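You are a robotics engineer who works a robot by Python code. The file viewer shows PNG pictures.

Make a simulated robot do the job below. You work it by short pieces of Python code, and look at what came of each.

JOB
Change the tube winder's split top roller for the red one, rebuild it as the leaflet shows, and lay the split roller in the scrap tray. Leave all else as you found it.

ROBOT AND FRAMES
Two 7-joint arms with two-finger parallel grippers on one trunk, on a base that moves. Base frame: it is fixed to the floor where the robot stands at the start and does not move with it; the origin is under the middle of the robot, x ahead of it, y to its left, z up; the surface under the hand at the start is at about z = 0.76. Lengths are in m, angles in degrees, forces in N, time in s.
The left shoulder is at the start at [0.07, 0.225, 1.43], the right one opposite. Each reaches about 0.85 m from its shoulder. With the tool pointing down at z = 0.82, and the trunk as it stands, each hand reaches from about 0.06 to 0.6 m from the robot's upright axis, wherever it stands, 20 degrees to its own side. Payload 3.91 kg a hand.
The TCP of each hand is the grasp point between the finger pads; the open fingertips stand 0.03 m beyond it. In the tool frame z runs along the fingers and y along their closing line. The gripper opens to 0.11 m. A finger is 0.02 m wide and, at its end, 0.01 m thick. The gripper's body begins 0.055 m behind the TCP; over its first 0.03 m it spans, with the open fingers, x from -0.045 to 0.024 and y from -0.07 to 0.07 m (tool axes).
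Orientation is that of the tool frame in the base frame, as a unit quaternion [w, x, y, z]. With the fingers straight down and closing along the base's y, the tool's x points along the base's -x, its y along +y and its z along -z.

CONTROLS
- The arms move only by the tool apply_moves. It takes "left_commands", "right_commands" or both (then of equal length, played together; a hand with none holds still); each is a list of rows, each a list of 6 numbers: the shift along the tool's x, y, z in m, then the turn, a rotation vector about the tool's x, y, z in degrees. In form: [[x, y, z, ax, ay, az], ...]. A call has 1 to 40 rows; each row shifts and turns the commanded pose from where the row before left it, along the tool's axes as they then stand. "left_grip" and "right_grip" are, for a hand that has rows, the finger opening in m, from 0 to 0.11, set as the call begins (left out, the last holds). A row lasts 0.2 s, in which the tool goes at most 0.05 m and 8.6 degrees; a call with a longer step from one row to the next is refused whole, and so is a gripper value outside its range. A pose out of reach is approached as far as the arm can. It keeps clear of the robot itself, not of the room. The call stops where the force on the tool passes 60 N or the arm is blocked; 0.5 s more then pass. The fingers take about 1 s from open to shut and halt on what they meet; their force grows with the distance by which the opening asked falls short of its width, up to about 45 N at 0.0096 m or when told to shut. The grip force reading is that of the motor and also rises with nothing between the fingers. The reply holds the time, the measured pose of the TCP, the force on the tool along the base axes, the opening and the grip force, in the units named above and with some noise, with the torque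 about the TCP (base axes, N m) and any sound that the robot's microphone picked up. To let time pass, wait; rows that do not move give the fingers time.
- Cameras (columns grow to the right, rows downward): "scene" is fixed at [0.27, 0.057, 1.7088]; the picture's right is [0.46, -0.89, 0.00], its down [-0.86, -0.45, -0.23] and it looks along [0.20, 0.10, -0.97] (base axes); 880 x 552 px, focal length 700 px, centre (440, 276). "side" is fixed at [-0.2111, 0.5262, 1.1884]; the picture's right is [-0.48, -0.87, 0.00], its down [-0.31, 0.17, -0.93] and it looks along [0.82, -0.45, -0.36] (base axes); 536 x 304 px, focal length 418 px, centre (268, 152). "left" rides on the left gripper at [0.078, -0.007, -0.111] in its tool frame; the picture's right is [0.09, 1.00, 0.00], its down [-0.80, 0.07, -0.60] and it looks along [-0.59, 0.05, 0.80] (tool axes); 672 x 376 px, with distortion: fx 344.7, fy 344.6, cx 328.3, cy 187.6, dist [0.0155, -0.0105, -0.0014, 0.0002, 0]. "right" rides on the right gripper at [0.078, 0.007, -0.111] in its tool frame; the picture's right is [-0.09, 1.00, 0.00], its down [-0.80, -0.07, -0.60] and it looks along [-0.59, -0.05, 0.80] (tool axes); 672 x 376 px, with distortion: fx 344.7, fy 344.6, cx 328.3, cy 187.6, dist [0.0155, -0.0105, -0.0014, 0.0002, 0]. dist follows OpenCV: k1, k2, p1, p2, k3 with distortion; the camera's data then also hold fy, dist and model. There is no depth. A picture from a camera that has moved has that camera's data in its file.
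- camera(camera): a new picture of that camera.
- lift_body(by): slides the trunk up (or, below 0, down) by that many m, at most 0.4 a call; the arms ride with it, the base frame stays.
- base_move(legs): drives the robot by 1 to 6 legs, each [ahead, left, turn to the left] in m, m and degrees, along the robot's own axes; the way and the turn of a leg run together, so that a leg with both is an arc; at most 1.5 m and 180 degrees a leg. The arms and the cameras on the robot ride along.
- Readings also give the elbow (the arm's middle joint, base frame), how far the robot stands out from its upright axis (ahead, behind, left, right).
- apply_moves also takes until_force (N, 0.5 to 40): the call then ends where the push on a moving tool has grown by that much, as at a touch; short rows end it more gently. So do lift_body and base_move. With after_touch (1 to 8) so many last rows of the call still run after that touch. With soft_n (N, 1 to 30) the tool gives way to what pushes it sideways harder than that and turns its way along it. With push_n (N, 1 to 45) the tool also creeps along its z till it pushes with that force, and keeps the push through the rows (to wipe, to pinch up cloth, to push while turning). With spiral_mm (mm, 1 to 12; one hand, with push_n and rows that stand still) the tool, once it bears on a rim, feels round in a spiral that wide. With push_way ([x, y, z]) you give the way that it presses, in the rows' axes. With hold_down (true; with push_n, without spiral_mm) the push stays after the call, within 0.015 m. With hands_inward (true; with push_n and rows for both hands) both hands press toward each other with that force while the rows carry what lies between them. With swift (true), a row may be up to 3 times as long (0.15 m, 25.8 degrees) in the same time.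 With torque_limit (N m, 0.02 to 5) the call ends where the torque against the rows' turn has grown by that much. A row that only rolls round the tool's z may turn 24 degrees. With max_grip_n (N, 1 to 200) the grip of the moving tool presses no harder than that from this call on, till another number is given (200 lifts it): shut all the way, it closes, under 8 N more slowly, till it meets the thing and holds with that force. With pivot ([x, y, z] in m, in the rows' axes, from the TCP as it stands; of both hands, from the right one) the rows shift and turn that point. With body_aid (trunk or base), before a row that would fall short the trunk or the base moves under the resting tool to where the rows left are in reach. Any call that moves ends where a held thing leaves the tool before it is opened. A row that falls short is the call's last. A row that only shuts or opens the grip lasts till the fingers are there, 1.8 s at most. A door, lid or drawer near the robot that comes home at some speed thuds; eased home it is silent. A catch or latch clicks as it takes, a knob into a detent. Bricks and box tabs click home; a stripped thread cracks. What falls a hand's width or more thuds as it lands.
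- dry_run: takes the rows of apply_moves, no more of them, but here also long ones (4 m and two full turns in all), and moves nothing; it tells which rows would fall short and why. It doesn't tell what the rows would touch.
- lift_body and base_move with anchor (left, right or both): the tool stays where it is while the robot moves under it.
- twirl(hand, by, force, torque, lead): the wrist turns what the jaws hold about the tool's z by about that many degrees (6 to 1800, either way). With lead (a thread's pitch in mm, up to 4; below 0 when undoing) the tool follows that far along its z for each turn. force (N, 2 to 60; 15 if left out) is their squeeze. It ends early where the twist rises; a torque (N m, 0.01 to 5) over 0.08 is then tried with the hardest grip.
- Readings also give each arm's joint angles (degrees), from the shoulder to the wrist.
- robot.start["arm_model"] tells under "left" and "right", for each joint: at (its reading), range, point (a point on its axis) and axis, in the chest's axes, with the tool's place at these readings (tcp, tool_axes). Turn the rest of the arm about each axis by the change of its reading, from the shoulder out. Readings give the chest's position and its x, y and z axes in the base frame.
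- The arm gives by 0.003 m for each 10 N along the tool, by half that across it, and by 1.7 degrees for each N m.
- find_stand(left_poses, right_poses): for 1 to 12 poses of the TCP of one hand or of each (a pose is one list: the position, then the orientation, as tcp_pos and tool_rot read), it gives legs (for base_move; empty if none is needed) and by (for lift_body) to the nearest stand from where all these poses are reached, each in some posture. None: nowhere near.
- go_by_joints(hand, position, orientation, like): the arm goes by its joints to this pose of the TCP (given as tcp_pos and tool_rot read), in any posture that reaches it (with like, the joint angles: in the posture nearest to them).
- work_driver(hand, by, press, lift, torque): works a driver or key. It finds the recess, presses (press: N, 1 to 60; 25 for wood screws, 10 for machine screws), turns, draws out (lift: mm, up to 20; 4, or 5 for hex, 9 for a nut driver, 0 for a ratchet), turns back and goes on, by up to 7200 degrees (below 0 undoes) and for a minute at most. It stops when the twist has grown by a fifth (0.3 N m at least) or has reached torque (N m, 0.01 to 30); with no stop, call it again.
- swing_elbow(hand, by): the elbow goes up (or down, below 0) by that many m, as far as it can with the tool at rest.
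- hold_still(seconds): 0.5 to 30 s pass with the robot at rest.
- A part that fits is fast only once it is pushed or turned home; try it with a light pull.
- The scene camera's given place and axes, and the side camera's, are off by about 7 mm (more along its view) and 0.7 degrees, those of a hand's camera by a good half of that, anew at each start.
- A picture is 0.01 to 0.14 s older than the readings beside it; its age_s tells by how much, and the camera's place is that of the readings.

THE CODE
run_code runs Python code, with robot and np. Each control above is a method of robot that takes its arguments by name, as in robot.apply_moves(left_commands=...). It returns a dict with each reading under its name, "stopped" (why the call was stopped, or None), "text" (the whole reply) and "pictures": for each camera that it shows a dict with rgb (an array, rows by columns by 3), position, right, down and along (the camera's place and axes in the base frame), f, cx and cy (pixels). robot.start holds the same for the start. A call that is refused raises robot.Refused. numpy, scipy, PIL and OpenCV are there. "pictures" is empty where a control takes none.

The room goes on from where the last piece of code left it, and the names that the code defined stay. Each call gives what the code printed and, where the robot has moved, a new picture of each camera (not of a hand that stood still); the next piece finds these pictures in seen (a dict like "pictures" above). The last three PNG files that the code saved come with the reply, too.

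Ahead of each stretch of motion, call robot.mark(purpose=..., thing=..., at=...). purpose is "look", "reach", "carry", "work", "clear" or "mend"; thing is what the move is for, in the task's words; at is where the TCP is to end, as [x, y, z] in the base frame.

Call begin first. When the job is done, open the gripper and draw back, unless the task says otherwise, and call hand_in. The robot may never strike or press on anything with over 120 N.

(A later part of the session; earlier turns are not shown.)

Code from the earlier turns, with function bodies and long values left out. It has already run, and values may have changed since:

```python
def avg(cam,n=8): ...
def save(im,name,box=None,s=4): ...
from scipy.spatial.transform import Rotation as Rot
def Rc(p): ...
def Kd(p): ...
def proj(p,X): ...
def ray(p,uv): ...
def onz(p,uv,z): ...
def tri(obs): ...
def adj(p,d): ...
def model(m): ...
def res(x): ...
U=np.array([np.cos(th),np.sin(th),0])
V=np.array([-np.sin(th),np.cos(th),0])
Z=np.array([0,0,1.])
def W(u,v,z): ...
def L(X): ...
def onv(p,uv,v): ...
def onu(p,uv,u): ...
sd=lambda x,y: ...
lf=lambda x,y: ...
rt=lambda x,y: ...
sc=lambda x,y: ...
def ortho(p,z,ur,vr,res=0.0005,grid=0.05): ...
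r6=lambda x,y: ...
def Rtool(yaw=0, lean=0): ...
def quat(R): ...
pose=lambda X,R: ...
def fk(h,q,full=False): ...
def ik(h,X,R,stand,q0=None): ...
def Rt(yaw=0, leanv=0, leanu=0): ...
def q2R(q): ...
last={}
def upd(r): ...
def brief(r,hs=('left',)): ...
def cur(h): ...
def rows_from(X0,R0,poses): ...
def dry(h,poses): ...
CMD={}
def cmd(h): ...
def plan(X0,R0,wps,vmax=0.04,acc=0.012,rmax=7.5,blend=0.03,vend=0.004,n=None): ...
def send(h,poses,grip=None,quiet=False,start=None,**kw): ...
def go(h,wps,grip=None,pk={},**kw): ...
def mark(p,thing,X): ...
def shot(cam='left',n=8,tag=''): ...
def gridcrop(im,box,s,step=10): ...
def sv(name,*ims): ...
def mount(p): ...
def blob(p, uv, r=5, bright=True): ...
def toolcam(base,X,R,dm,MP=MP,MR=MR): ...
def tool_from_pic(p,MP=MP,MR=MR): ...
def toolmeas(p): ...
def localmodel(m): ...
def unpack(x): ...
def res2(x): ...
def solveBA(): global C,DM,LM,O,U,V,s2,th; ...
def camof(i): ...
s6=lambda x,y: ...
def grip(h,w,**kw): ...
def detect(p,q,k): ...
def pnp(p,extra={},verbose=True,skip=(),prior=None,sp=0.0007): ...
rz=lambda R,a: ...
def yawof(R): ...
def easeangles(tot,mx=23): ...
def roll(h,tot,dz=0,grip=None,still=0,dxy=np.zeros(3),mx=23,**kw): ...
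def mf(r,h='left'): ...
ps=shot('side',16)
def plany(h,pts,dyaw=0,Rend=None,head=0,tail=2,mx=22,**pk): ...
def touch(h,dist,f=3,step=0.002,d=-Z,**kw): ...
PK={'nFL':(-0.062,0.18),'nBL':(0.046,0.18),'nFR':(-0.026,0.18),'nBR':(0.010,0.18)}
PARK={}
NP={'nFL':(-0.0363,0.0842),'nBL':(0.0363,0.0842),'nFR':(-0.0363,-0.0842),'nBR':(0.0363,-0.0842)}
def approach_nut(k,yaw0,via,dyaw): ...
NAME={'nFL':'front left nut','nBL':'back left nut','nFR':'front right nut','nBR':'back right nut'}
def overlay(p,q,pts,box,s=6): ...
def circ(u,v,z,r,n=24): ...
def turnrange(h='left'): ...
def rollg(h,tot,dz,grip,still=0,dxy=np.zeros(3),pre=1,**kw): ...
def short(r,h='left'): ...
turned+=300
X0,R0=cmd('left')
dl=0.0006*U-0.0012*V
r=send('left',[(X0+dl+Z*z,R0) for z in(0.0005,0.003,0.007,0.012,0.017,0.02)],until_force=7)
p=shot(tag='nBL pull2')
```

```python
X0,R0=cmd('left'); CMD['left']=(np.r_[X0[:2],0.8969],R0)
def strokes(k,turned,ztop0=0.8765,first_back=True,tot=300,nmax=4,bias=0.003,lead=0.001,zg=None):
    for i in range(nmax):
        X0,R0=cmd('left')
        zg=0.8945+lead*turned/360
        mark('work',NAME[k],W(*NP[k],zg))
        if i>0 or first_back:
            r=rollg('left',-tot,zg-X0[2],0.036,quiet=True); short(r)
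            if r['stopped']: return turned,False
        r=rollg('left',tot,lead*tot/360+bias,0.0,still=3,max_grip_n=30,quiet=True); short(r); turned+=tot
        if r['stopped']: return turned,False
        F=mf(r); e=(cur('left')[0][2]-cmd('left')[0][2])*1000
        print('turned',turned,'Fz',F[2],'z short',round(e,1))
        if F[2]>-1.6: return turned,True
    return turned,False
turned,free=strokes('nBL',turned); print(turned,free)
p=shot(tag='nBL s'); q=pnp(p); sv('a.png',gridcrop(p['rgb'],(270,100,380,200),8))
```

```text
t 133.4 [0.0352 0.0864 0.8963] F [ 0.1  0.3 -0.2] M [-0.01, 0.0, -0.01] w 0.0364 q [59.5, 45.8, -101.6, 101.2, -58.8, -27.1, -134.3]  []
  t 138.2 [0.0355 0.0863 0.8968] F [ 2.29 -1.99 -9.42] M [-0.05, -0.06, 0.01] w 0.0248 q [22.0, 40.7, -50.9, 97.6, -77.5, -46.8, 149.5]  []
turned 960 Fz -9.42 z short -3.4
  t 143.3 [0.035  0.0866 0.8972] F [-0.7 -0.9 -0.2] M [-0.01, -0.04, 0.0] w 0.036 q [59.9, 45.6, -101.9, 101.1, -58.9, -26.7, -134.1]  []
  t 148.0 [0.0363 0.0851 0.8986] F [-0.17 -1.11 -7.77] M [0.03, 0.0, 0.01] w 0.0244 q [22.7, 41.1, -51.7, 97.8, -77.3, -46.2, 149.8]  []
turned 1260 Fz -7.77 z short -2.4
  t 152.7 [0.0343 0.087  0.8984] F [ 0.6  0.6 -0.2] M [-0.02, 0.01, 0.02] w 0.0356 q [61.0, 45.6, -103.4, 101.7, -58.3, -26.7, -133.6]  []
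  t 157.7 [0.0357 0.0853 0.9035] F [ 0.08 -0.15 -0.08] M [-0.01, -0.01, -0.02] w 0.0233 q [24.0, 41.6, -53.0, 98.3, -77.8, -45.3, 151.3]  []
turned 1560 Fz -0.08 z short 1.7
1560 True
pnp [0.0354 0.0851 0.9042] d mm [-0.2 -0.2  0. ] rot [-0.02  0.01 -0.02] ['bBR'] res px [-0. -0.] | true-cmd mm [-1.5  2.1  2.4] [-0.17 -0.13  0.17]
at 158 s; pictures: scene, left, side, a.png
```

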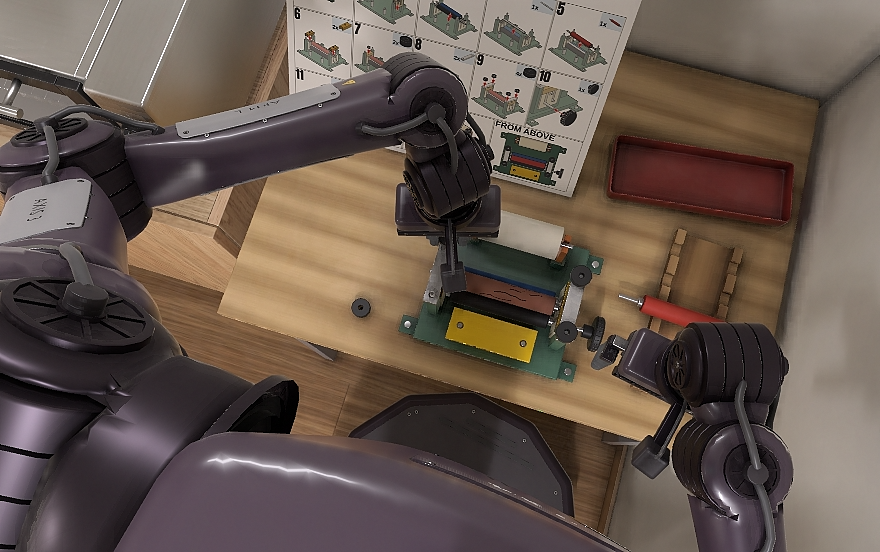

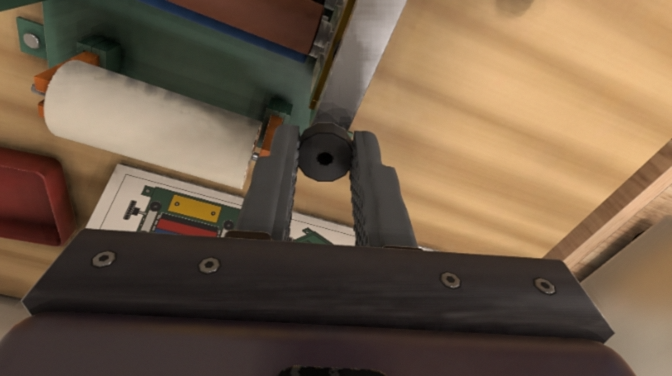

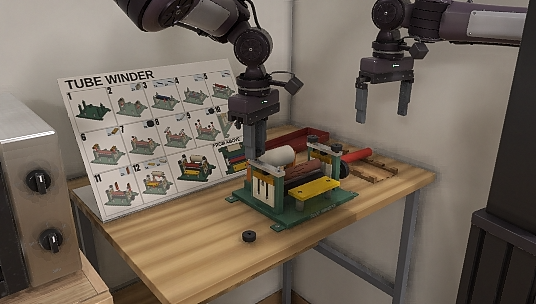

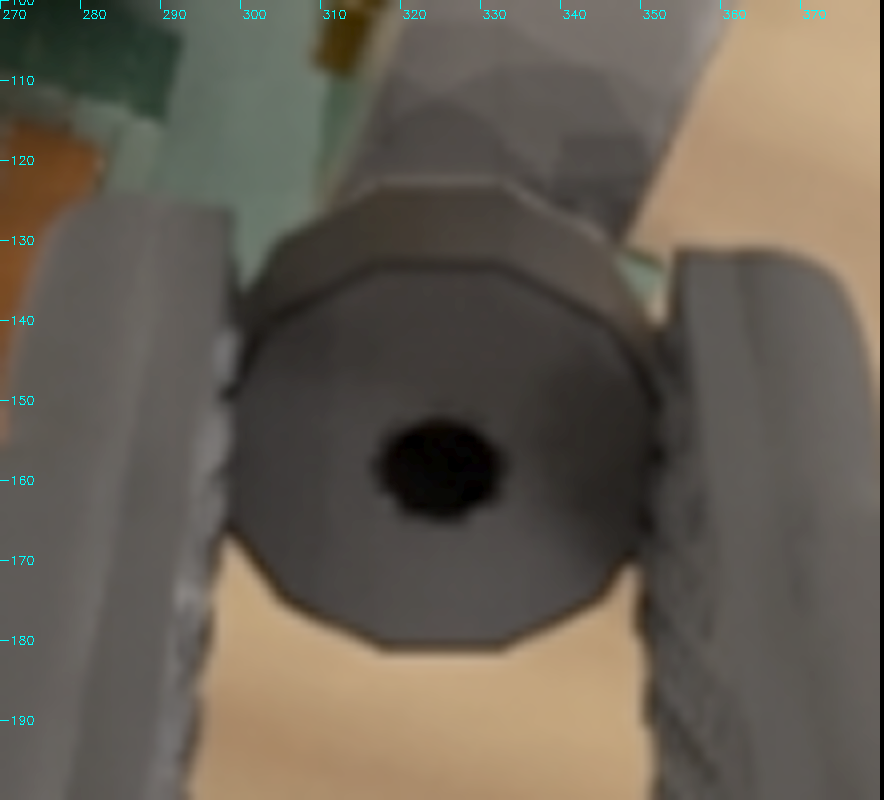

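```python
def park(k,thing,ztouch,wopen,dyaw=0,zhigh=0.928,Rend=None,lift=0.018,f=3):
    X0,R0=cmd('left'); u,v=PK[k]; l0=L(X0)
    zh=max(zhigh,X0[2]+lift+0.008)
    P=plany('left',[(np.r_[X0[:2],zh],max(0.008,zh-X0[2]-lift)),(W(u,v,zh),0.04),W(u,v,ztouch+0.008)],dyaw,Rend=Rend,head=2,tail=2,mx=8 if abs(dyaw)<60 else 18)
    d=dry('left',P); assert 'every row' in d,d
    mark('carry',thing,W(u,v,ztouch))
    r=send('left',P,quiet=True,**({'swift':True} if abs(dyaw)>=60 else {})); short(r)
    assert not r['stopped']
    r=touch('left',0.016,f=f,quiet=True); short(r)
    assert r['stopped'],'no touch'
    p0=shot(tag=k+' down')
    mark('clear',thing,cmd('left')[0]+Z*0.03)
    r=upd(robot.apply_moves(left_commands=[[0]*6],left_grip=wopen)); short(r)
    p=shot(tag=k+' released'); q=pnp(p)
    PARK[k]=dict(T=q['T'],p=p,p0=p0,q=q,cmd=cmd('left'))
    CMD['left']=(q['T'][0],cmd('left')[1])
    return p,q
CMD['left']=q['T']
p,q=park('nBL',NAME['nBL'],0.792,0.038)
sv('a.png',gridcrop(PARK['nBL']['p0']['rgb'],(270,100,380,200),6),gridcrop(p['rgb'],(270,100,380,200),6))
```

```text
t 161.3 [0.0463 0.1814 0.7995] F [-0.1 -0.1 -0.5] M [0.01, -0.01, 0.0] w 0.0233 q [21.1, 48.6, -62.3, 81.9, -49.8, -32.9, 125.5]  []
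  t 162.9 [0.0458 0.18   0.7925] F [-0.3 -0.9  0.3] M [0.02, 0.02, 0.0] w 0.0233 q [21.0, 47.8, -62.6, 80.4, -48.7, -32.7, 124.4] stopped in row 5 (left hand): the force on the tool changed by as much as was asked; the commanded pose now lies on the row's line, as far along as the tool got []
  t 163.6 [0.0461 0.1794 0.7926] F [ 0.15 -0.07 -0.15] M [0.02, -0.01, 0.0] w 0.0383 q [21.1, 47.7, -62.5, 80.2, -48.9, -32.6, 124.4]  []
pnp [0.0462 0.1796 0.7932] d mm [-0.5  0.5 -0.5] rot [ 0.02  0.02 -0.  ] ['bBL'] res px [ 0.1 -0.1] | true-cmd mm [ 0.2 -0.4  0.7] [-0.01 -0.06 -0.03]
at 164 s; pictures: scene, left, side, a.png
```

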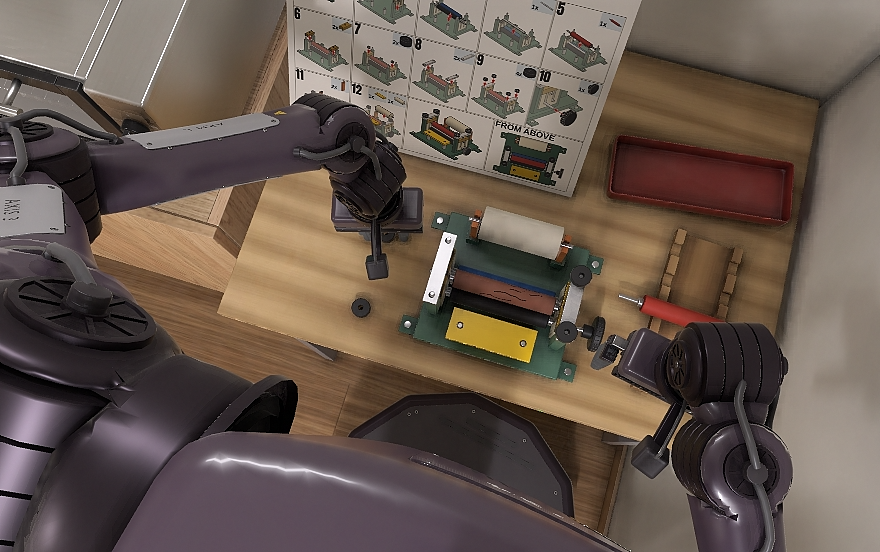

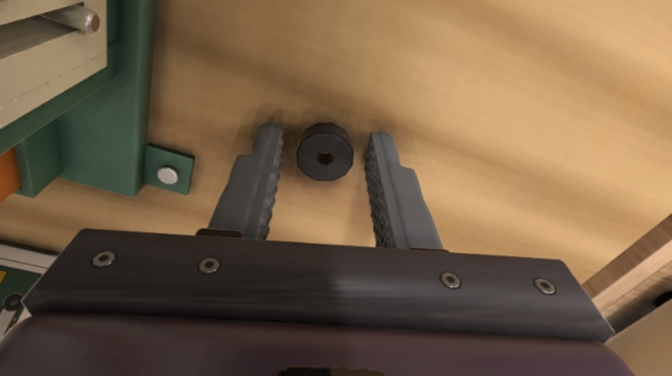

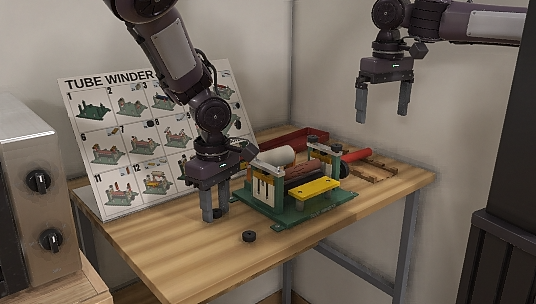

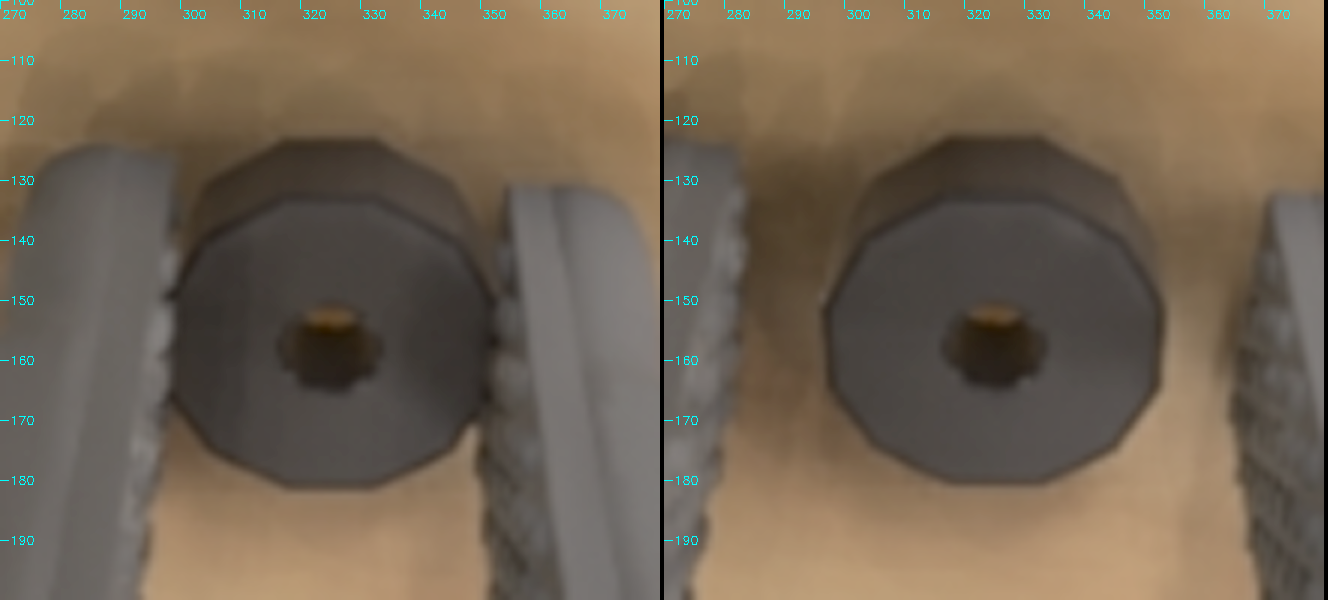

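```python
def simik(h,q,poses,chest=None):
    chest=np.array(last['chest position']) if chest is None else chest; q=np.array(q,float); out=[]
    for X,R in poses:
        for it in range(12):
            p,r=fk(h,q); e=np.r_[X-chest-p,Rot.from_matrix(R@r.T).as_rotvec()]
            if np.linalg.norm(e)<1e-4: break
            J=np.zeros((6,7))
            for j in range(7):
                d=q.copy(); d[j]+=0.1; p2,r2=fk(h,d); J[:,j]=np.r_[p2-p,Rot.from_matrix(r2@r.T).as_rotvec()]/np.radians(0.1)
            q=q+np.degrees(np.linalg.pinv(J,1e-4)@e)
        pts=fk(h,q,True)[2]+chest; out.append((q.copy(),pts))
    return out
Xr,Rr=cur('right')
o=simik('right',robot.start['right_joint angles'],[(Xr,Rr)],None)
o=simik('right',robot.start['right_joint angles'],[(Xr+np.array([0.13,-0.02,-0.02])*s,Rr) for s in np.linspace(1,0,10)]); print(o[-1][0].round(0),last['right_joint angles'])
for (u,v,z) in[(-0.2,-0.24,0.93),(-0.2,-0.24,0.86)]:
  for yaw in(0,90,-90):
    P=plany('right',[W(u,v,z)],yaw+11,Rend=Rt(yaw),head=0,tail=0,mx=8)
    o=simik('right',last['right_joint angles'],P)
    print(u,v,z,yaw,o[-1][0].round(0),'elbow',L(o[-1][1][3]),'min v',min(L(a[1][3])[1] for a in o).round(3),'j5',L(o[-1][1][4]),dry('right',P)[:150])
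X0,R0=cmd('left')
for yaw in (-93,):
  for lu in(0,15,25):
    P=plan(X0,R0,[(X0+Z*0.14,R0),(W(0.04,0,0.95),Rt(-40)),(W(0.045,-0.22,0.93),Rt(yaw,0,lu)),(W(0.045,-0.245,0.81),Rt(yaw,0,lu))])
    print(lu,len(P),dry('left',P)[:330])
```

```text
[-20.  12. -29. 120.   4. -97.  27.] [-19.7, 12.5, -29.5, 120.1, 5.0, -96.9, 26.8]
-0.2 -0.24 0.93 0 [-49.  15. -13. 130.   1. -80.   8.] elbow [-0.5469 -0.2899  1.2048] min v -0.305 j5 [-0.2731 -0.25    1.1336] every row is in reach
-0.2 -0.24 0.93 90 [-46.  14.  -4. 129. -37. -80. -51.] elbow [-0.5365 -0.2904  1.1944] min v -0.295 j5 [-0.2574 -0.2865  1.1336] every row is in reach
-0.2 -0.24 0.93 -90 [-46.  14. -22. 129.  37. -80.  68.] elbow [-0.5371 -0.2864  1.1944] min v -0.32 j5 [-0.2681 -0.2118  1.1336] every row is in reach
-0.2 -0.24 0.86 0 [-44.  15. -14. 117.  -2. -71.  11.] elbow [-0.5289 -0.2931  1.1878] min v -0.301 j5 [-0.2695 -0.2537  1.0748] every row is in reach
-0.2 -0.24 0.86 90 [-36.  31. -19. 116. -33. -68. -36.] elbow [-0.4913 -0.3793  1.1873] min v -0.379 j5 [-0.2405 -0.2965  1.0784] every row is in reach
-0.2 -0.24 0.86 -90 [-46.  -2. -12. 116.  28. -69.  60.] elbow [-0.524  -0.2068  1.1868] min v -0.308 j5 [-0.2602 -0.2046  1.0772] every row is in reach
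0 28 left hand would fall short: row 24, 25, 26, 27, 28 (row 24: the arm would meet the robot's body; short by 0.01 m and 0.0 degrees; the last pose is in reach with the trunk moved by -0.15 m; with body_aid the robot looks for a place from which the rows are in reach)
15 29 every row is in reach
25 29 every row is in reach
at 164 s; pictures: scene, side
```

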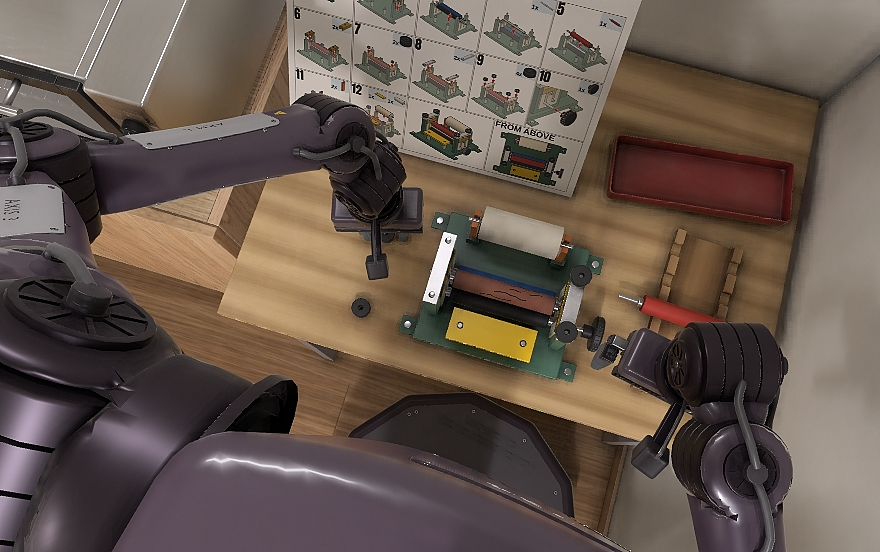

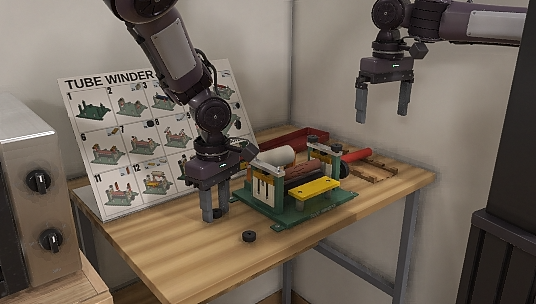

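```python
def send2(PL,PR,gl=None,gr=None,**kw):
    n=max(len(PL),len(PR)); PL=PL+[PL[-1]]*(n-len(PL)); PR=PR+[PR[-1]]*(n-len(PR))
    a=dict(left_commands=rows_from(*cmd('left'),PL),right_commands=rows_from(*cmd('right'),PR))
    if gl is not None:a['left_grip']=gl
    if gr is not None:a['right_grip']=gr
    r=upd(robot.apply_moves(**a,**kw))
    bad=r['stopped'] or 'out of reach' in r['text']
    CMD['left']=cur('left') if bad else PL[-1]; CMD['right']=cur('right') if bad else PR[-1]
    short(r,'left');short(r,'right'); return r
def dry2(PL,PR):
    n=max(len(PL),len(PR)); PL=PL+[PL[-1]]*(n-len(PL)); PR=PR+[PR[-1]]*(n-len(PR))
    return robot.dry_run(left_commands=rows_from(*cur('left'),PL),right_commands=rows_from(*cur('right'),PR))['text']
def nutpath(k,yaw0,ynow):
    X0=cmd('left')[0]; u,v=NP[k]
    return plany('left',[(np.r_[X0[:2],0.93],0.05),(W(u,v,0.934),0.025),W(u,v,0.913)],yaw0-ynow,Rend=Rt(yaw0),head=2,tail=1,mx=18)
CMD['right']=(np.array(robot.start['right_tcp_pos']),q2R(robot.start['right_tool_rot']))
PR=plany('right',[W(-0.2,-0.24,0.94)],11,Rend=Rt(0),head=0,tail=0,mx=8,vmax=0.025)
for yaw0 in(-255,-285,-315):
    P=nutpath('nBR',yaw0,15); Xg=W(*NP['nBR'],0.8945)
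    o=simik('left',last['left_joint angles'],P+[(Xg,Rt(yaw0+a)) for a in range(0,331,30)])
    print(yaw0,len(P),o[len(P)-1][0].round(0),o[-1][0].round(0),L(o[len(P)-1][1][3]),L(o[-1][1][3]),dry2(P,PR)[:200])
```

```text
-255 20 [ 61.  14. -98.  81. -70. -25. -90.] [ 13.   0. -28.  76. -74. -83. 187.] [0.0204 0.1887 1.2677] [-0.1604  0.159   1.1227] every row is in reach
-285 22 [  64.   14. -102.   82.  -68.  -22. -118.] [ 16.   2. -32.  75. -79. -80. 165.] [0.0266 0.1843 1.2797] [-0.1441  0.1632  1.1276] every row is in reach
-315 24 [  68.   13. -107.   82.  -65.  -19. -145.] [ 20.   4. -36.  74. -82. -75. 141.] [0.0323 0.1788 1.2925] [-0.1278  0.1693  1.1336] every row is in reach
at 164 s; pictures: scene, side
```

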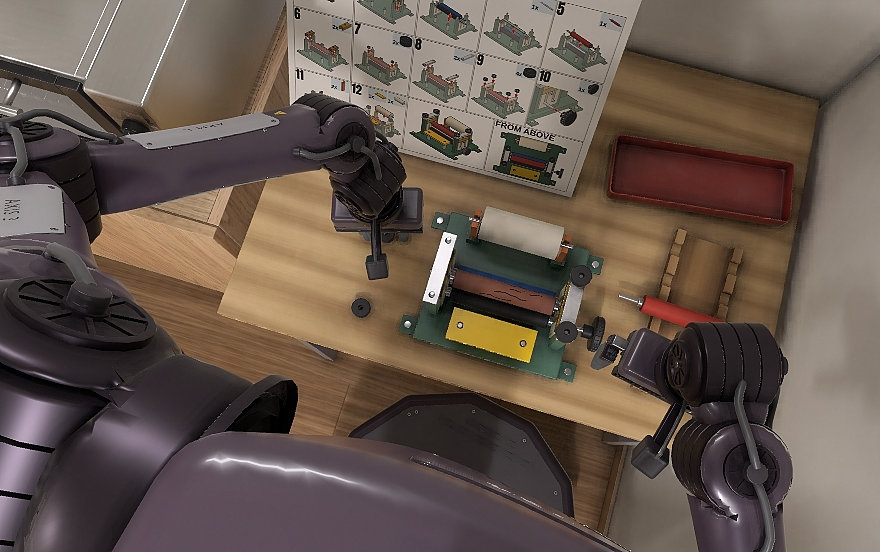

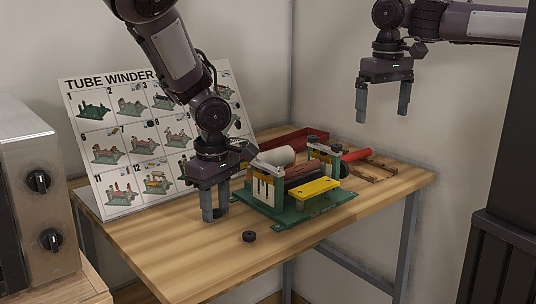

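```python
P=nutpath('nBR',-315,15)
mark('reach',NAME['nBR'],W(*NP['nBR'],0.8945))
r=send2(P,PR,swift=True); print(L(r['right_elbow']),r['text'].split('stands out')[1][:40])
p=shot(tag='nBR hover'); q=pnp(p)
sv('a.png',overlay(p,q,circ(*NP['nBR'],0.8765,0.0127,12),(260,80,390,200),8))
```

```text
t 169.3 [ 0.0364 -0.0832  0.9123] F [0.2 0.6 0. ] M [0.0, 0.03, -0.01] w 0.0383 q [70.0, 12.9, -110.0, 84.6, -63.5, -17.4, -143.0]  []
  t 169.3 [-0.2017 -0.2387  0.9415] F [-0.3  0.3  0.4] M [-0.02, 0.02, 0.03] w 0.1097 q [-50.4, 16.7, -13.7, 133.0, 1.6, -80.4, 9.2]  []
[-0.5516 -0.2983  1.2111] : [0.472, 0.265, 0.346, 0.373]
chest pos
pnp [ 0.0363 -0.0851  0.9129] d mm [ 0.1 -1.9 -0.1] rot [-0.09 -0.03 -0.04] ['bBR', 'yL'] res px [-0.2 -0.2 -0.   0. ] | true-cmd mm [ 0.  -0.9 -0.1] [-0.08 -0.2  -0.06]
at 169 s; pictures: scene, right, left, side, a.png
```

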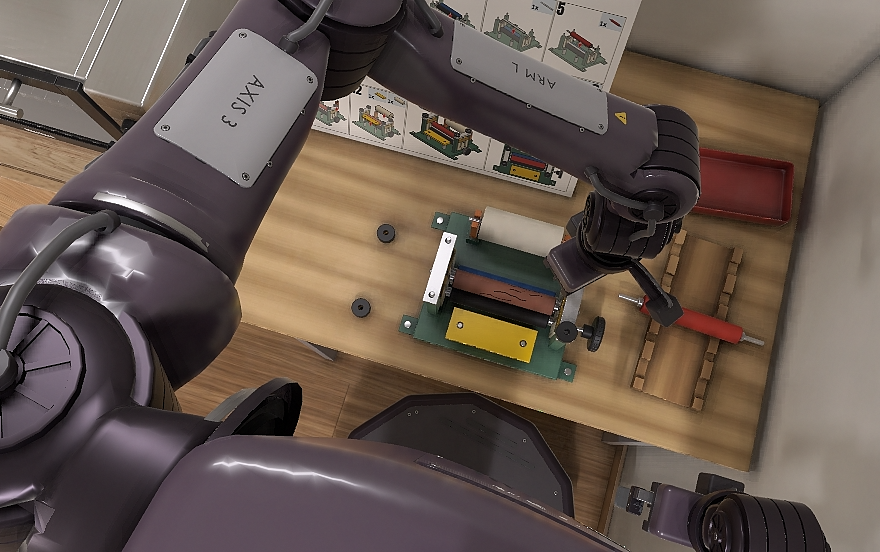

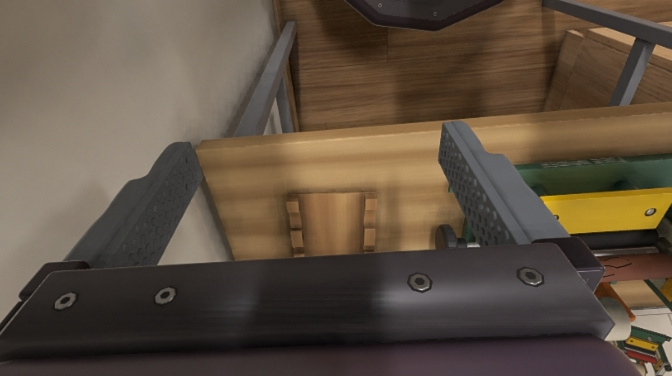

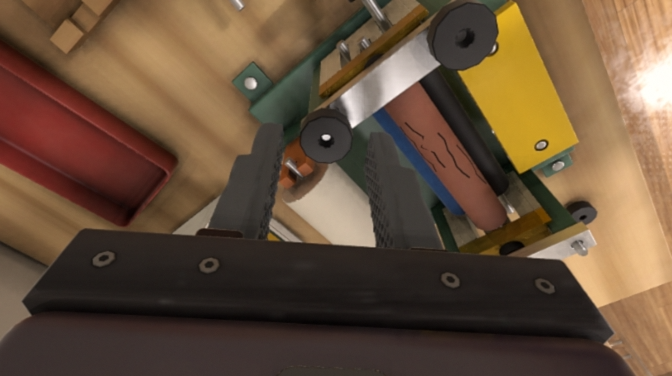

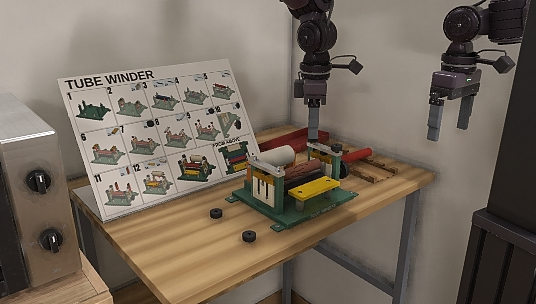

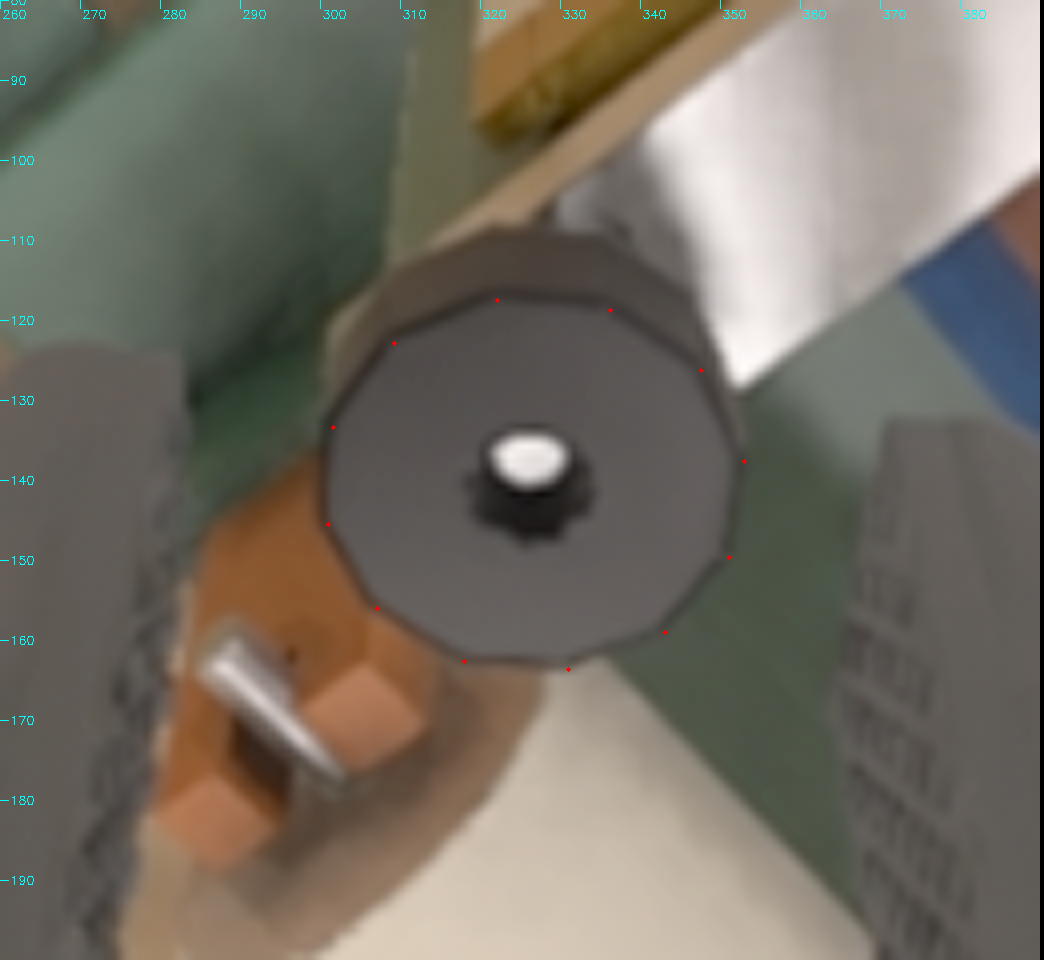

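```python
def unscrew(k,q,yaw0,first=330):
    CMD['left']=q['T']; Xg=W(*NP[k],0.8945)
    r=go('left',[(Xg,Rt(yaw0))],quiet=True); short(r)
    turned=0
    for i in range(7):
        zg=0.8945+0.001*turned/360; tot=first if i==0 else 300; bias=0.0028 if turned+tot>1300 else 0.0003
        mark('work',NAME[k],W(*NP[k],zg+0.001))
        if i>0:
            r=rollg('left',-300,zg-cmd('left')[0][2],0.036,quiet=True); short(r)
            if r['stopped'] or 'out of reach' in r['text']: return turned,False
        r=rollg('left',tot,0.001*tot/360+bias,0.0,still=3 if bias>0.001 else 0,max_grip_n=30,quiet=True); short(r); turned+=tot
        if r['stopped'] or 'out of reach' in r['text']: return turned,False
        if bias>0.001 and mf(r)[2]>-1.6: return turned,True
    return turned,False
print(dry('left',[(W(*NP['nBR'],0.8945),Rt(-315+a)) for a in range(0,331,30)]))
turned,free=unscrew('nBR',q,-315); print(turned,free)
p=shot(tag='nBR free'); q=pnp(p); sv('a.png',gridcrop(p['rgb'],(270,100,380,200),6))
```

```text
every row is in reach
  t 170.2 [ 0.0352 -0.0823  0.8937] F [0.5 0.3 0. ] M [-0.01, -0.02, 0.03] w 0.0383 q [68.3, 11.9, -111.3, 81.7, -61.3, -17.6, -144.8]  []
  t 175.0 [ 0.0346 -0.0832  0.8954] F [ 0.2 -3.9 -2.4] M [-0.04, 0.01, -0.02] w 0.025 q [26.2, 9.0, -48.0, 74.9, -83.5, -64.9, 152.1]  []
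  t 179.0 [ 0.0348 -0.0829  0.8948] F [ 0.4 -0.4  0.1] M [0.04, -0.01, 0.04] w 0.0358 q [68.4, 11.9, -111.6, 81.9, -61.1, -17.7, -115.0]  []
  t 183.6 [ 0.0346 -0.0831  0.8979] F [ 0.9 -0.1  0.6] M [0.07, 0.02, -0.01] w 0.0234 q [36.8, 13.4, -64.4, 76.0, -80.9, -51.2, 162.0]  []
  t 187.9 [ 0.0342 -0.0822  0.897 ] F [-0.4 -0.6  0.5] M [0.03, 0.0, 0.01] w 0.0363 q [78.4, 6.4, -125.5, 84.1, -52.4, -8.0, -105.5]  []
  t 192.4 [ 0.036  -0.0825  0.8984] F [-0.9 -1.1 -3.6] M [-0.04, -0.09, -0.01] w 0.0247 q [38.4, 13.9, -66.8, 76.5, -80.6, -49.4, 163.2]  []
  t 196.7 [ 0.0352 -0.0817  0.8977] F [ 0.3 -0.6  0.3] M [-0.01, -0.01, 0.03] w 0.0357 q [78.5, 6.4, -125.9, 84.2, -52.0, -7.9, -105.7]  []
  t 201.1 [ 0.0352 -0.0823  0.8998] F [ 1.2 -3.2 -1.1] M [-0.08, -0.05, -0.02] w 0.0248 q [41.4, 15.1, -71.2, 77.6, -79.1, -45.5, 165.6]  []
  t 205.4 [ 0.0347 -0.0834  0.8992] F [ 0.3  0.1 -0.6] M [-0.03, 0.0, 0.01] w 0.0357 q [78.7, 6.5, -125.7, 84.6, -52.3, -8.0, -105.3]  []
  t 210.2 [ 0.0351 -0.0825  0.9042] F [1.12 0.06 0.17] M [0.0, -0.03, -0.03] w 0.0232 q [44.6, 15.3, -75.4, 78.5, -79.0, -42.4, 168.7]  []
1530 True
pnp [ 0.0353 -0.0842  0.904 ] d mm [ 0.4 -1.9  0.2] rot [-0.08 -0.03 -0.09] ['bBR', 'yL'] res px [-0.4 -0.1  0.   0.1] | true-cmd mm [-1.   0.   2.4] [ 0.1  -0.13 -0.39]
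at 210 s; pictures: scene, left, side, a.png
```

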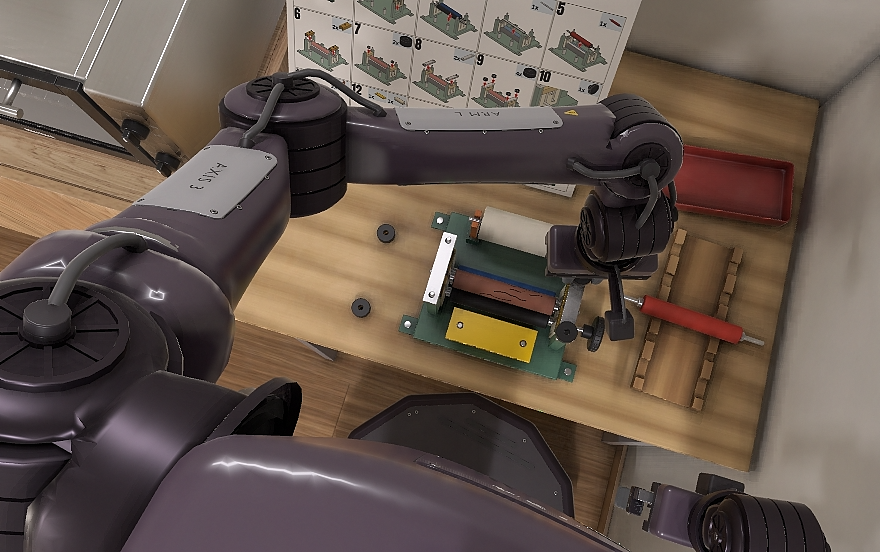

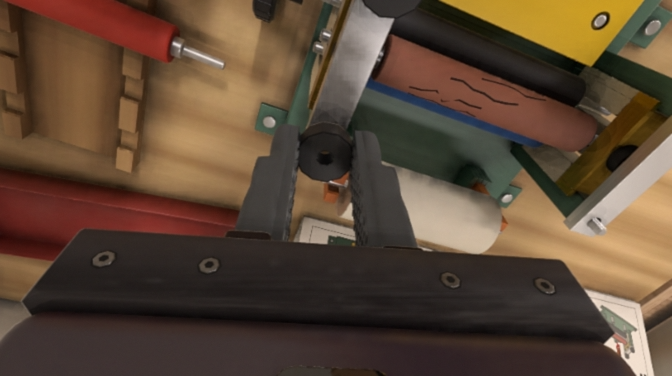

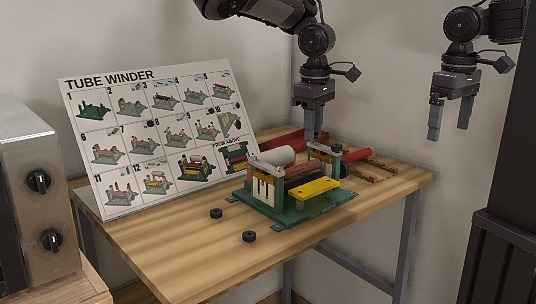

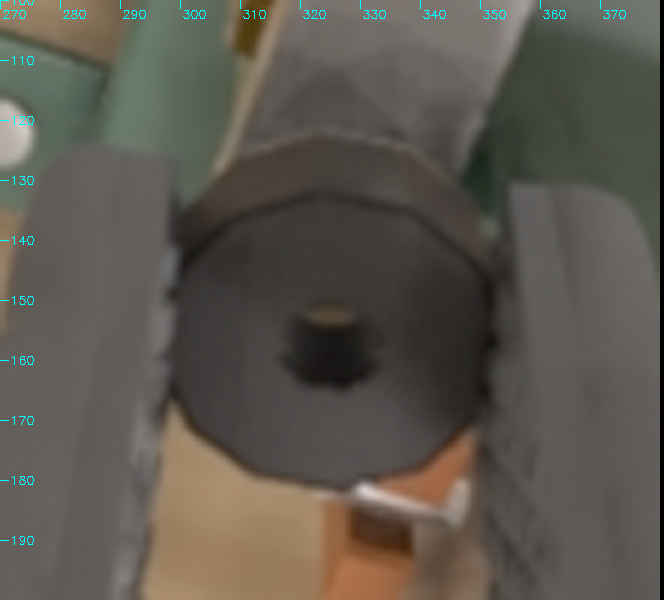

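```python
pRed1,qRed1=p,q
CMD['left']=q['T']
p,q=park('nBR',NAME['nBR'],0.792,0.038)
P=nutpath('nFR',-315,15); Xg=W(*NP['nFR'],0.8945)
o=simik('left',last['left_joint angles'],P+[(Xg,Rt(-315+a)) for a in range(0,331,30)])
print(o[len(P)-1][0].round(0),o[-1][0].round(0))
d=dry('left',P); print(d)
if 'every row' in d:
    mark('reach',NAME['nFR'],Xg)
    r=send('left',P,swift=True)
    p=shot(tag='nFR hover'); q=pnp(p)
    sv('a.png',overlay(p,q,circ(*NP['nFR'],0.8765,0.0127,12),(260,80,390,200),6))
    print(dry('left',[(Xg,Rt(-315+a)) for a in range(0,331,30)]))
```

```text
t 214.7 [0.0083 0.1831 0.7995] F [ 0.  -1.3 -0.2] M [0.0, -0.01, 0.03] w 0.0232 q [30.9, 53.7, -82.7, 89.1, -43.1, -29.8, 135.4]  []
  t 216.3 [0.0089 0.1816 0.7927] F [ 0.  -0.7  0.2] M [-0.01, 0.0, 0.0] w 0.0232 q [30.5, 52.8, -82.8, 87.5, -42.3, -29.5, 134.5] stopped in row 6 (left hand): the force on the tool changed by as much as was asked; the commanded pose now lies on the row's line, as far along as the tool got []
  t 217.2 [0.0088 0.1816 0.7931] F [ 0.19 -0.15  0.06] M [0.0, -0.01, 0.01] w 0.0384 q [30.5, 52.8, -82.8, 87.5, -42.4, -29.4, 134.5]  []
pnp [0.0087 0.1815 0.7935] d mm [0. 0. 0.] rot [0. 0. 0.] [] res px [] | true-cmd mm [-1.3  1.5  0.8] [-0.37  0.01  0.03]
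[  74.    9. -119.   95.  -60.  -18. -129.] [ 23.  11. -56.  84. -87. -65. 165.]
every row is in reach
left L [-0.0357 -0.0833  0.9114] F [-0.1, 0.1, 0.5] M [-0.02, 0.01, 0.01] w 0.0384 gf 0.2 q [73.7, 8.8, -118.9, 95.2, -60.0, -18.6, -128.4]
t 222.9 stopped None chest [0.1313, -0.0207, 1.4077]
left joints allow a turn about the tool's z of: [60.0, -320.0]
   meas-cmd mm [ 0.6  0.9 -1.6] deg [-0.01  0.26  0.25] rows 24
pnp [-0.0351 -0.0859  0.9117] d mm [ 0.9 -2.1 -0.1] rot [-0.08 -0.03 -0.13] ['bBR', 'yL', 'yR'] res px [-0.2 -0.3 -0.   0.1 -0.2  0. ] | true-cmd mm [ 1.2 -1.7 -1.3] [0.   0.22 0.13]
every row is in reach
at 223 s; pictures: scene, left, side, a.png
```

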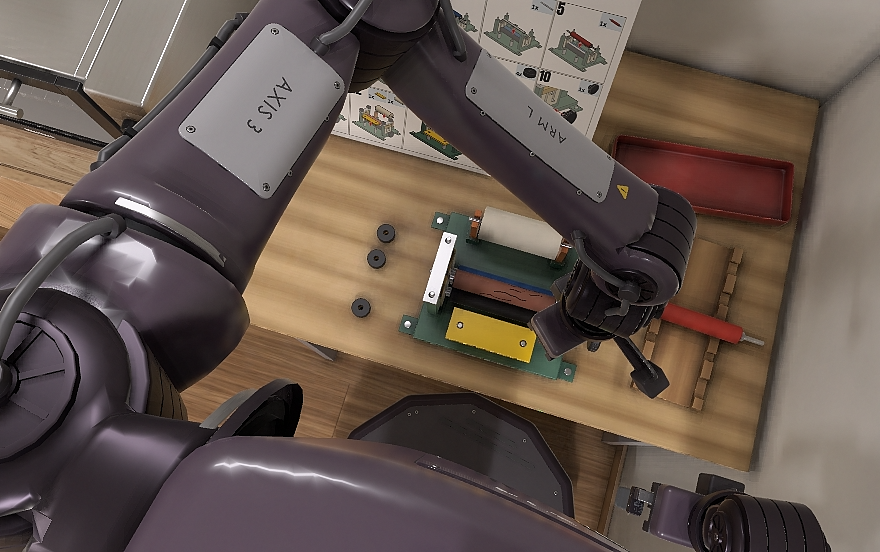

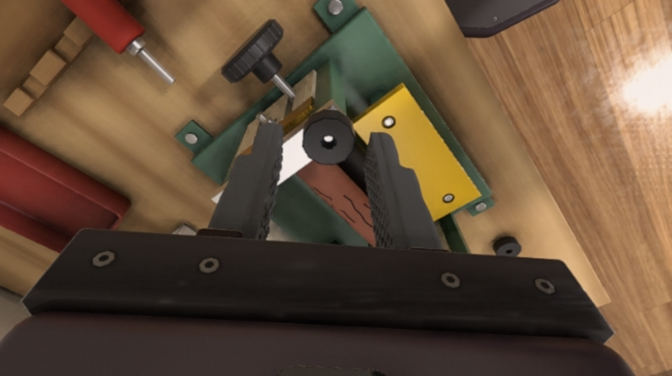

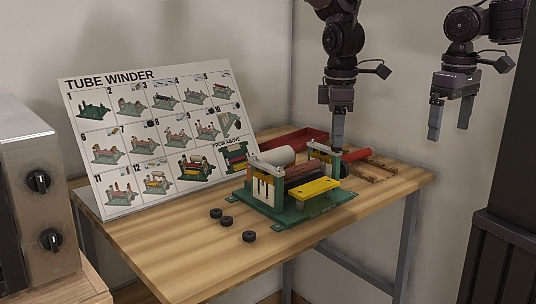

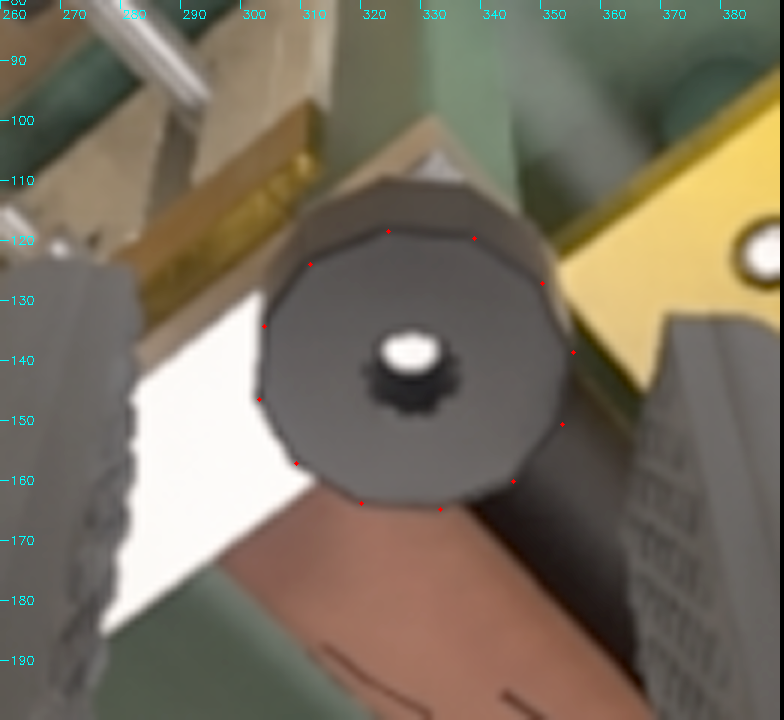

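```python
pRed2,qRed2=p,q
turned,free=unscrew('nFR',q,-315); print(turned,free)
p=shot(tag='nFR free'); q=pnp(p); pRed3,qRed3=p,q
if free:
    CMD['left']=q['T']
    p,q=park('nFR',NAME['nFR'],0.792,0.038)
ps=shot('scene',12); pd=shot('side',12)
sv('a.png',gridcrop(ps['rgb'],(410,215,610,360),6)); sv('b.png',gridcrop(pRed3['rgb'],(230,0,672,250),3))
```

```text
t 224.0 [-0.0374 -0.0822  0.8945] F [-0.2 -0.1  0.6] M [0.0, 0.03, -0.03] w 0.0384 q [72.0, 8.6, -120.3, 93.1, -57.5, -19.5, -130.2]  []
  t 228.9 [-0.0347 -0.0822  0.8957] F [-0.5 -1.3  0.1] M [0.15, 0.1, 0.05] w 0.0251 q [31.0, 15.0, -67.7, 86.7, -83.9, -55.7, 172.7]  []
  t 233.0 [-0.0351 -0.0819  0.8959] F [0.2 0.6 0.6] M [0.03, -0.01, -0.01] w 0.0358 q [78.3, 3.7, -128.6, 94.2, -51.4, -14.6, -94.8]  []
  t 238.0 [-0.0345 -0.0828  0.8971] F [ 0.1 -0.3  5.1] M [0.08, 0.03, -0.01] w 0.0232 q [31.1, 15.1, -67.8, 87.2, -84.0, -56.0, 173.2]  []
  t 243.2 [-0.0359 -0.0818  0.8968] F [ 0.3 -0.8  0.2] M [0.0, 0.01, 0.01] w 0.0362 q [78.6, 3.7, -128.6, 94.5, -51.5, -14.5, -94.4]  []
  t 247.8 [-0.0351 -0.0831  0.8982] F [-1.8 -1.6  1.4] M [0.09, 0.12, 0.0] w 0.0246 q [31.2, 15.1, -67.7, 87.2, -84.3, -55.7, 173.3]  []
  t 251.9 [-0.037  -0.0817  0.8997] F [-0.7 -0.3 -0.6] M [0.0, 0.01, 0.0] w 0.0363 q [79.5, 3.2, -129.6, 94.8, -50.5, -13.7, -93.7]  []
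  t 256.6 [-0.0367 -0.0827  0.8999] F [-1.3 -2.4  2.1] M [0.12, 0.12, -0.02] w 0.0246 q [32.9, 15.5, -69.6, 87.7, -84.2, -53.9, 173.0]  []
  t 260.6 [-0.0356 -0.082   0.8995] F [-0.1 -0.7  0.2] M [0.02, 0.02, -0.03] w 0.0356 q [79.3, 3.5, -129.2, 94.7, -50.7, -13.9, -95.9]  []
  t 265.4 [-0.0362 -0.0831  0.9007] F [-1.51 -0.82  0.04] M [-0.05, 0.05, 0.01] w 0.0235 q [32.8, 15.9, -69.6, 88.1, -83.7, -53.5, 172.4]  []
1530 True
pnp [-0.0351 -0.0839  0.9009] d mm [ 0.4 -1.  -0.4] rot [-0.14 -0.09 -0.02] ['bFL', 'bFR', 'yL', 'yR'] res px [-0.3  0.  -0.2  0.1  0.2 -0.1  0.1 -0. ] | true-cmd mm [ 1.2  0.3 -0.6] [-0.72 -0.09 -1.72]
Traceback (most recent call last):
  File "code41", line 7, in <module>
    p,q=park('nFR',NAME['nFR'],0.792,0.038)
        ~~~~^^^^^^^^^^^^^^^^^^^^^^^^^^^^^^^
  File "code35", line 6, in park
    d=dry('left',P); assert 'every row' in d,d
                            ^^^^^^^^^^^^^^^^
AssertionError: left hand would fall short: row 1, 2 (row 1: joint 5, 7 at its end (1 is at the shoulder); short by 0.012 m and 0.0 degrees; another posture of the arm reaches the last pose; with body_aid the robot looks for a place from which the rows are in reach)
at 265 s; pictures: scene, left, side
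```

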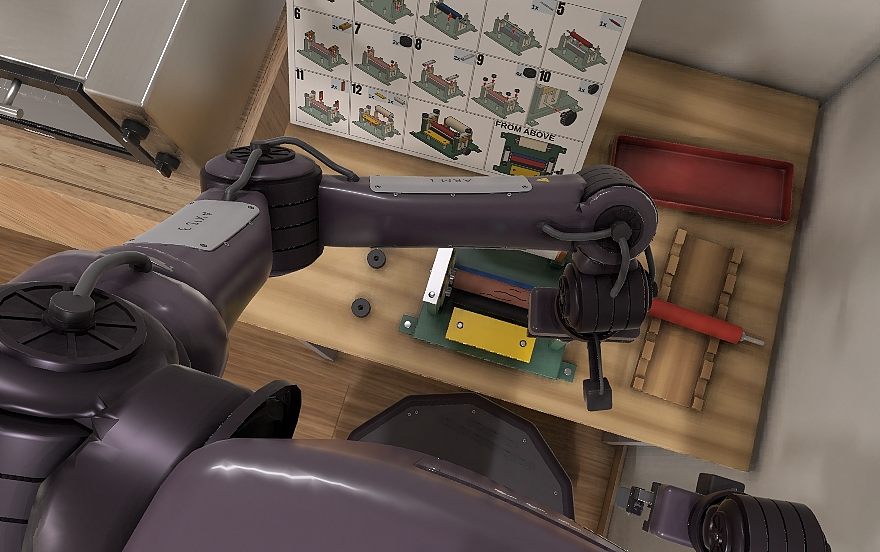

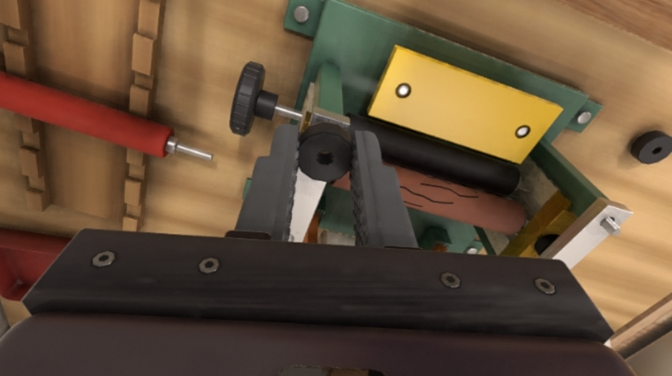

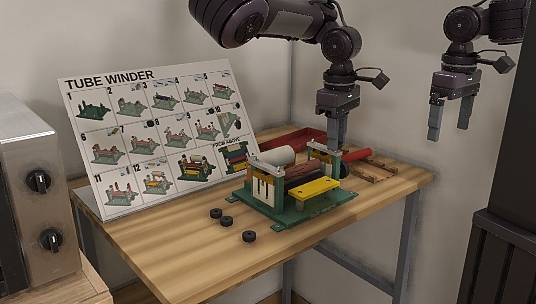

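```python
X0,R0=cmd('left')
P=[(X0+Z*z,rz(R0,a)) for z,a in[(0.002,-4),(0.005,-8),(0.009,-11),(0.014,-13),(0.019,-14),(0.022,-14)]]
print(dry('left',P))
mark('carry',NAME['nFR'],X0+Z*0.022)
r=send('left',P,until_force=7)
p=shot(tag='nFR lifted'); q=pnp(p)
```

```text
every row is in reach
left L [-0.0363 -0.0817  0.9244] F [0.6, -0.7, -0.5] M [0.0, 0.0, -0.01] w 0.0235 gf 25.8 q [45.3, 17.1, -82.3, 93.2, -83.8, -42.7, 170.6]
t 267.1 stopped None chest [0.1322, -0.0204, 1.4097]
left joints allow a turn about the tool's z of: [360.0, 0.0]
   meas-cmd mm [-1.2  2.3  1.5] deg [ 0.37 -0.02 -0.26] rows 6
pnp [-0.0359 -0.0827  0.9255] d mm [ 1.1 -1.2 -0. ] rot [-0.08 -0.1  -0.01] ['bFL', 'bFR', 'yL', 'yR'] res px [-0.1  0.1 -0.1  0.2  0.   0.  -0.1 -0.1] | true-cmd mm [-0.8  1.2  2.5] [ 0.32 -0.21 -0.2 ]
at 267 s; pictures: scene, left, side
```

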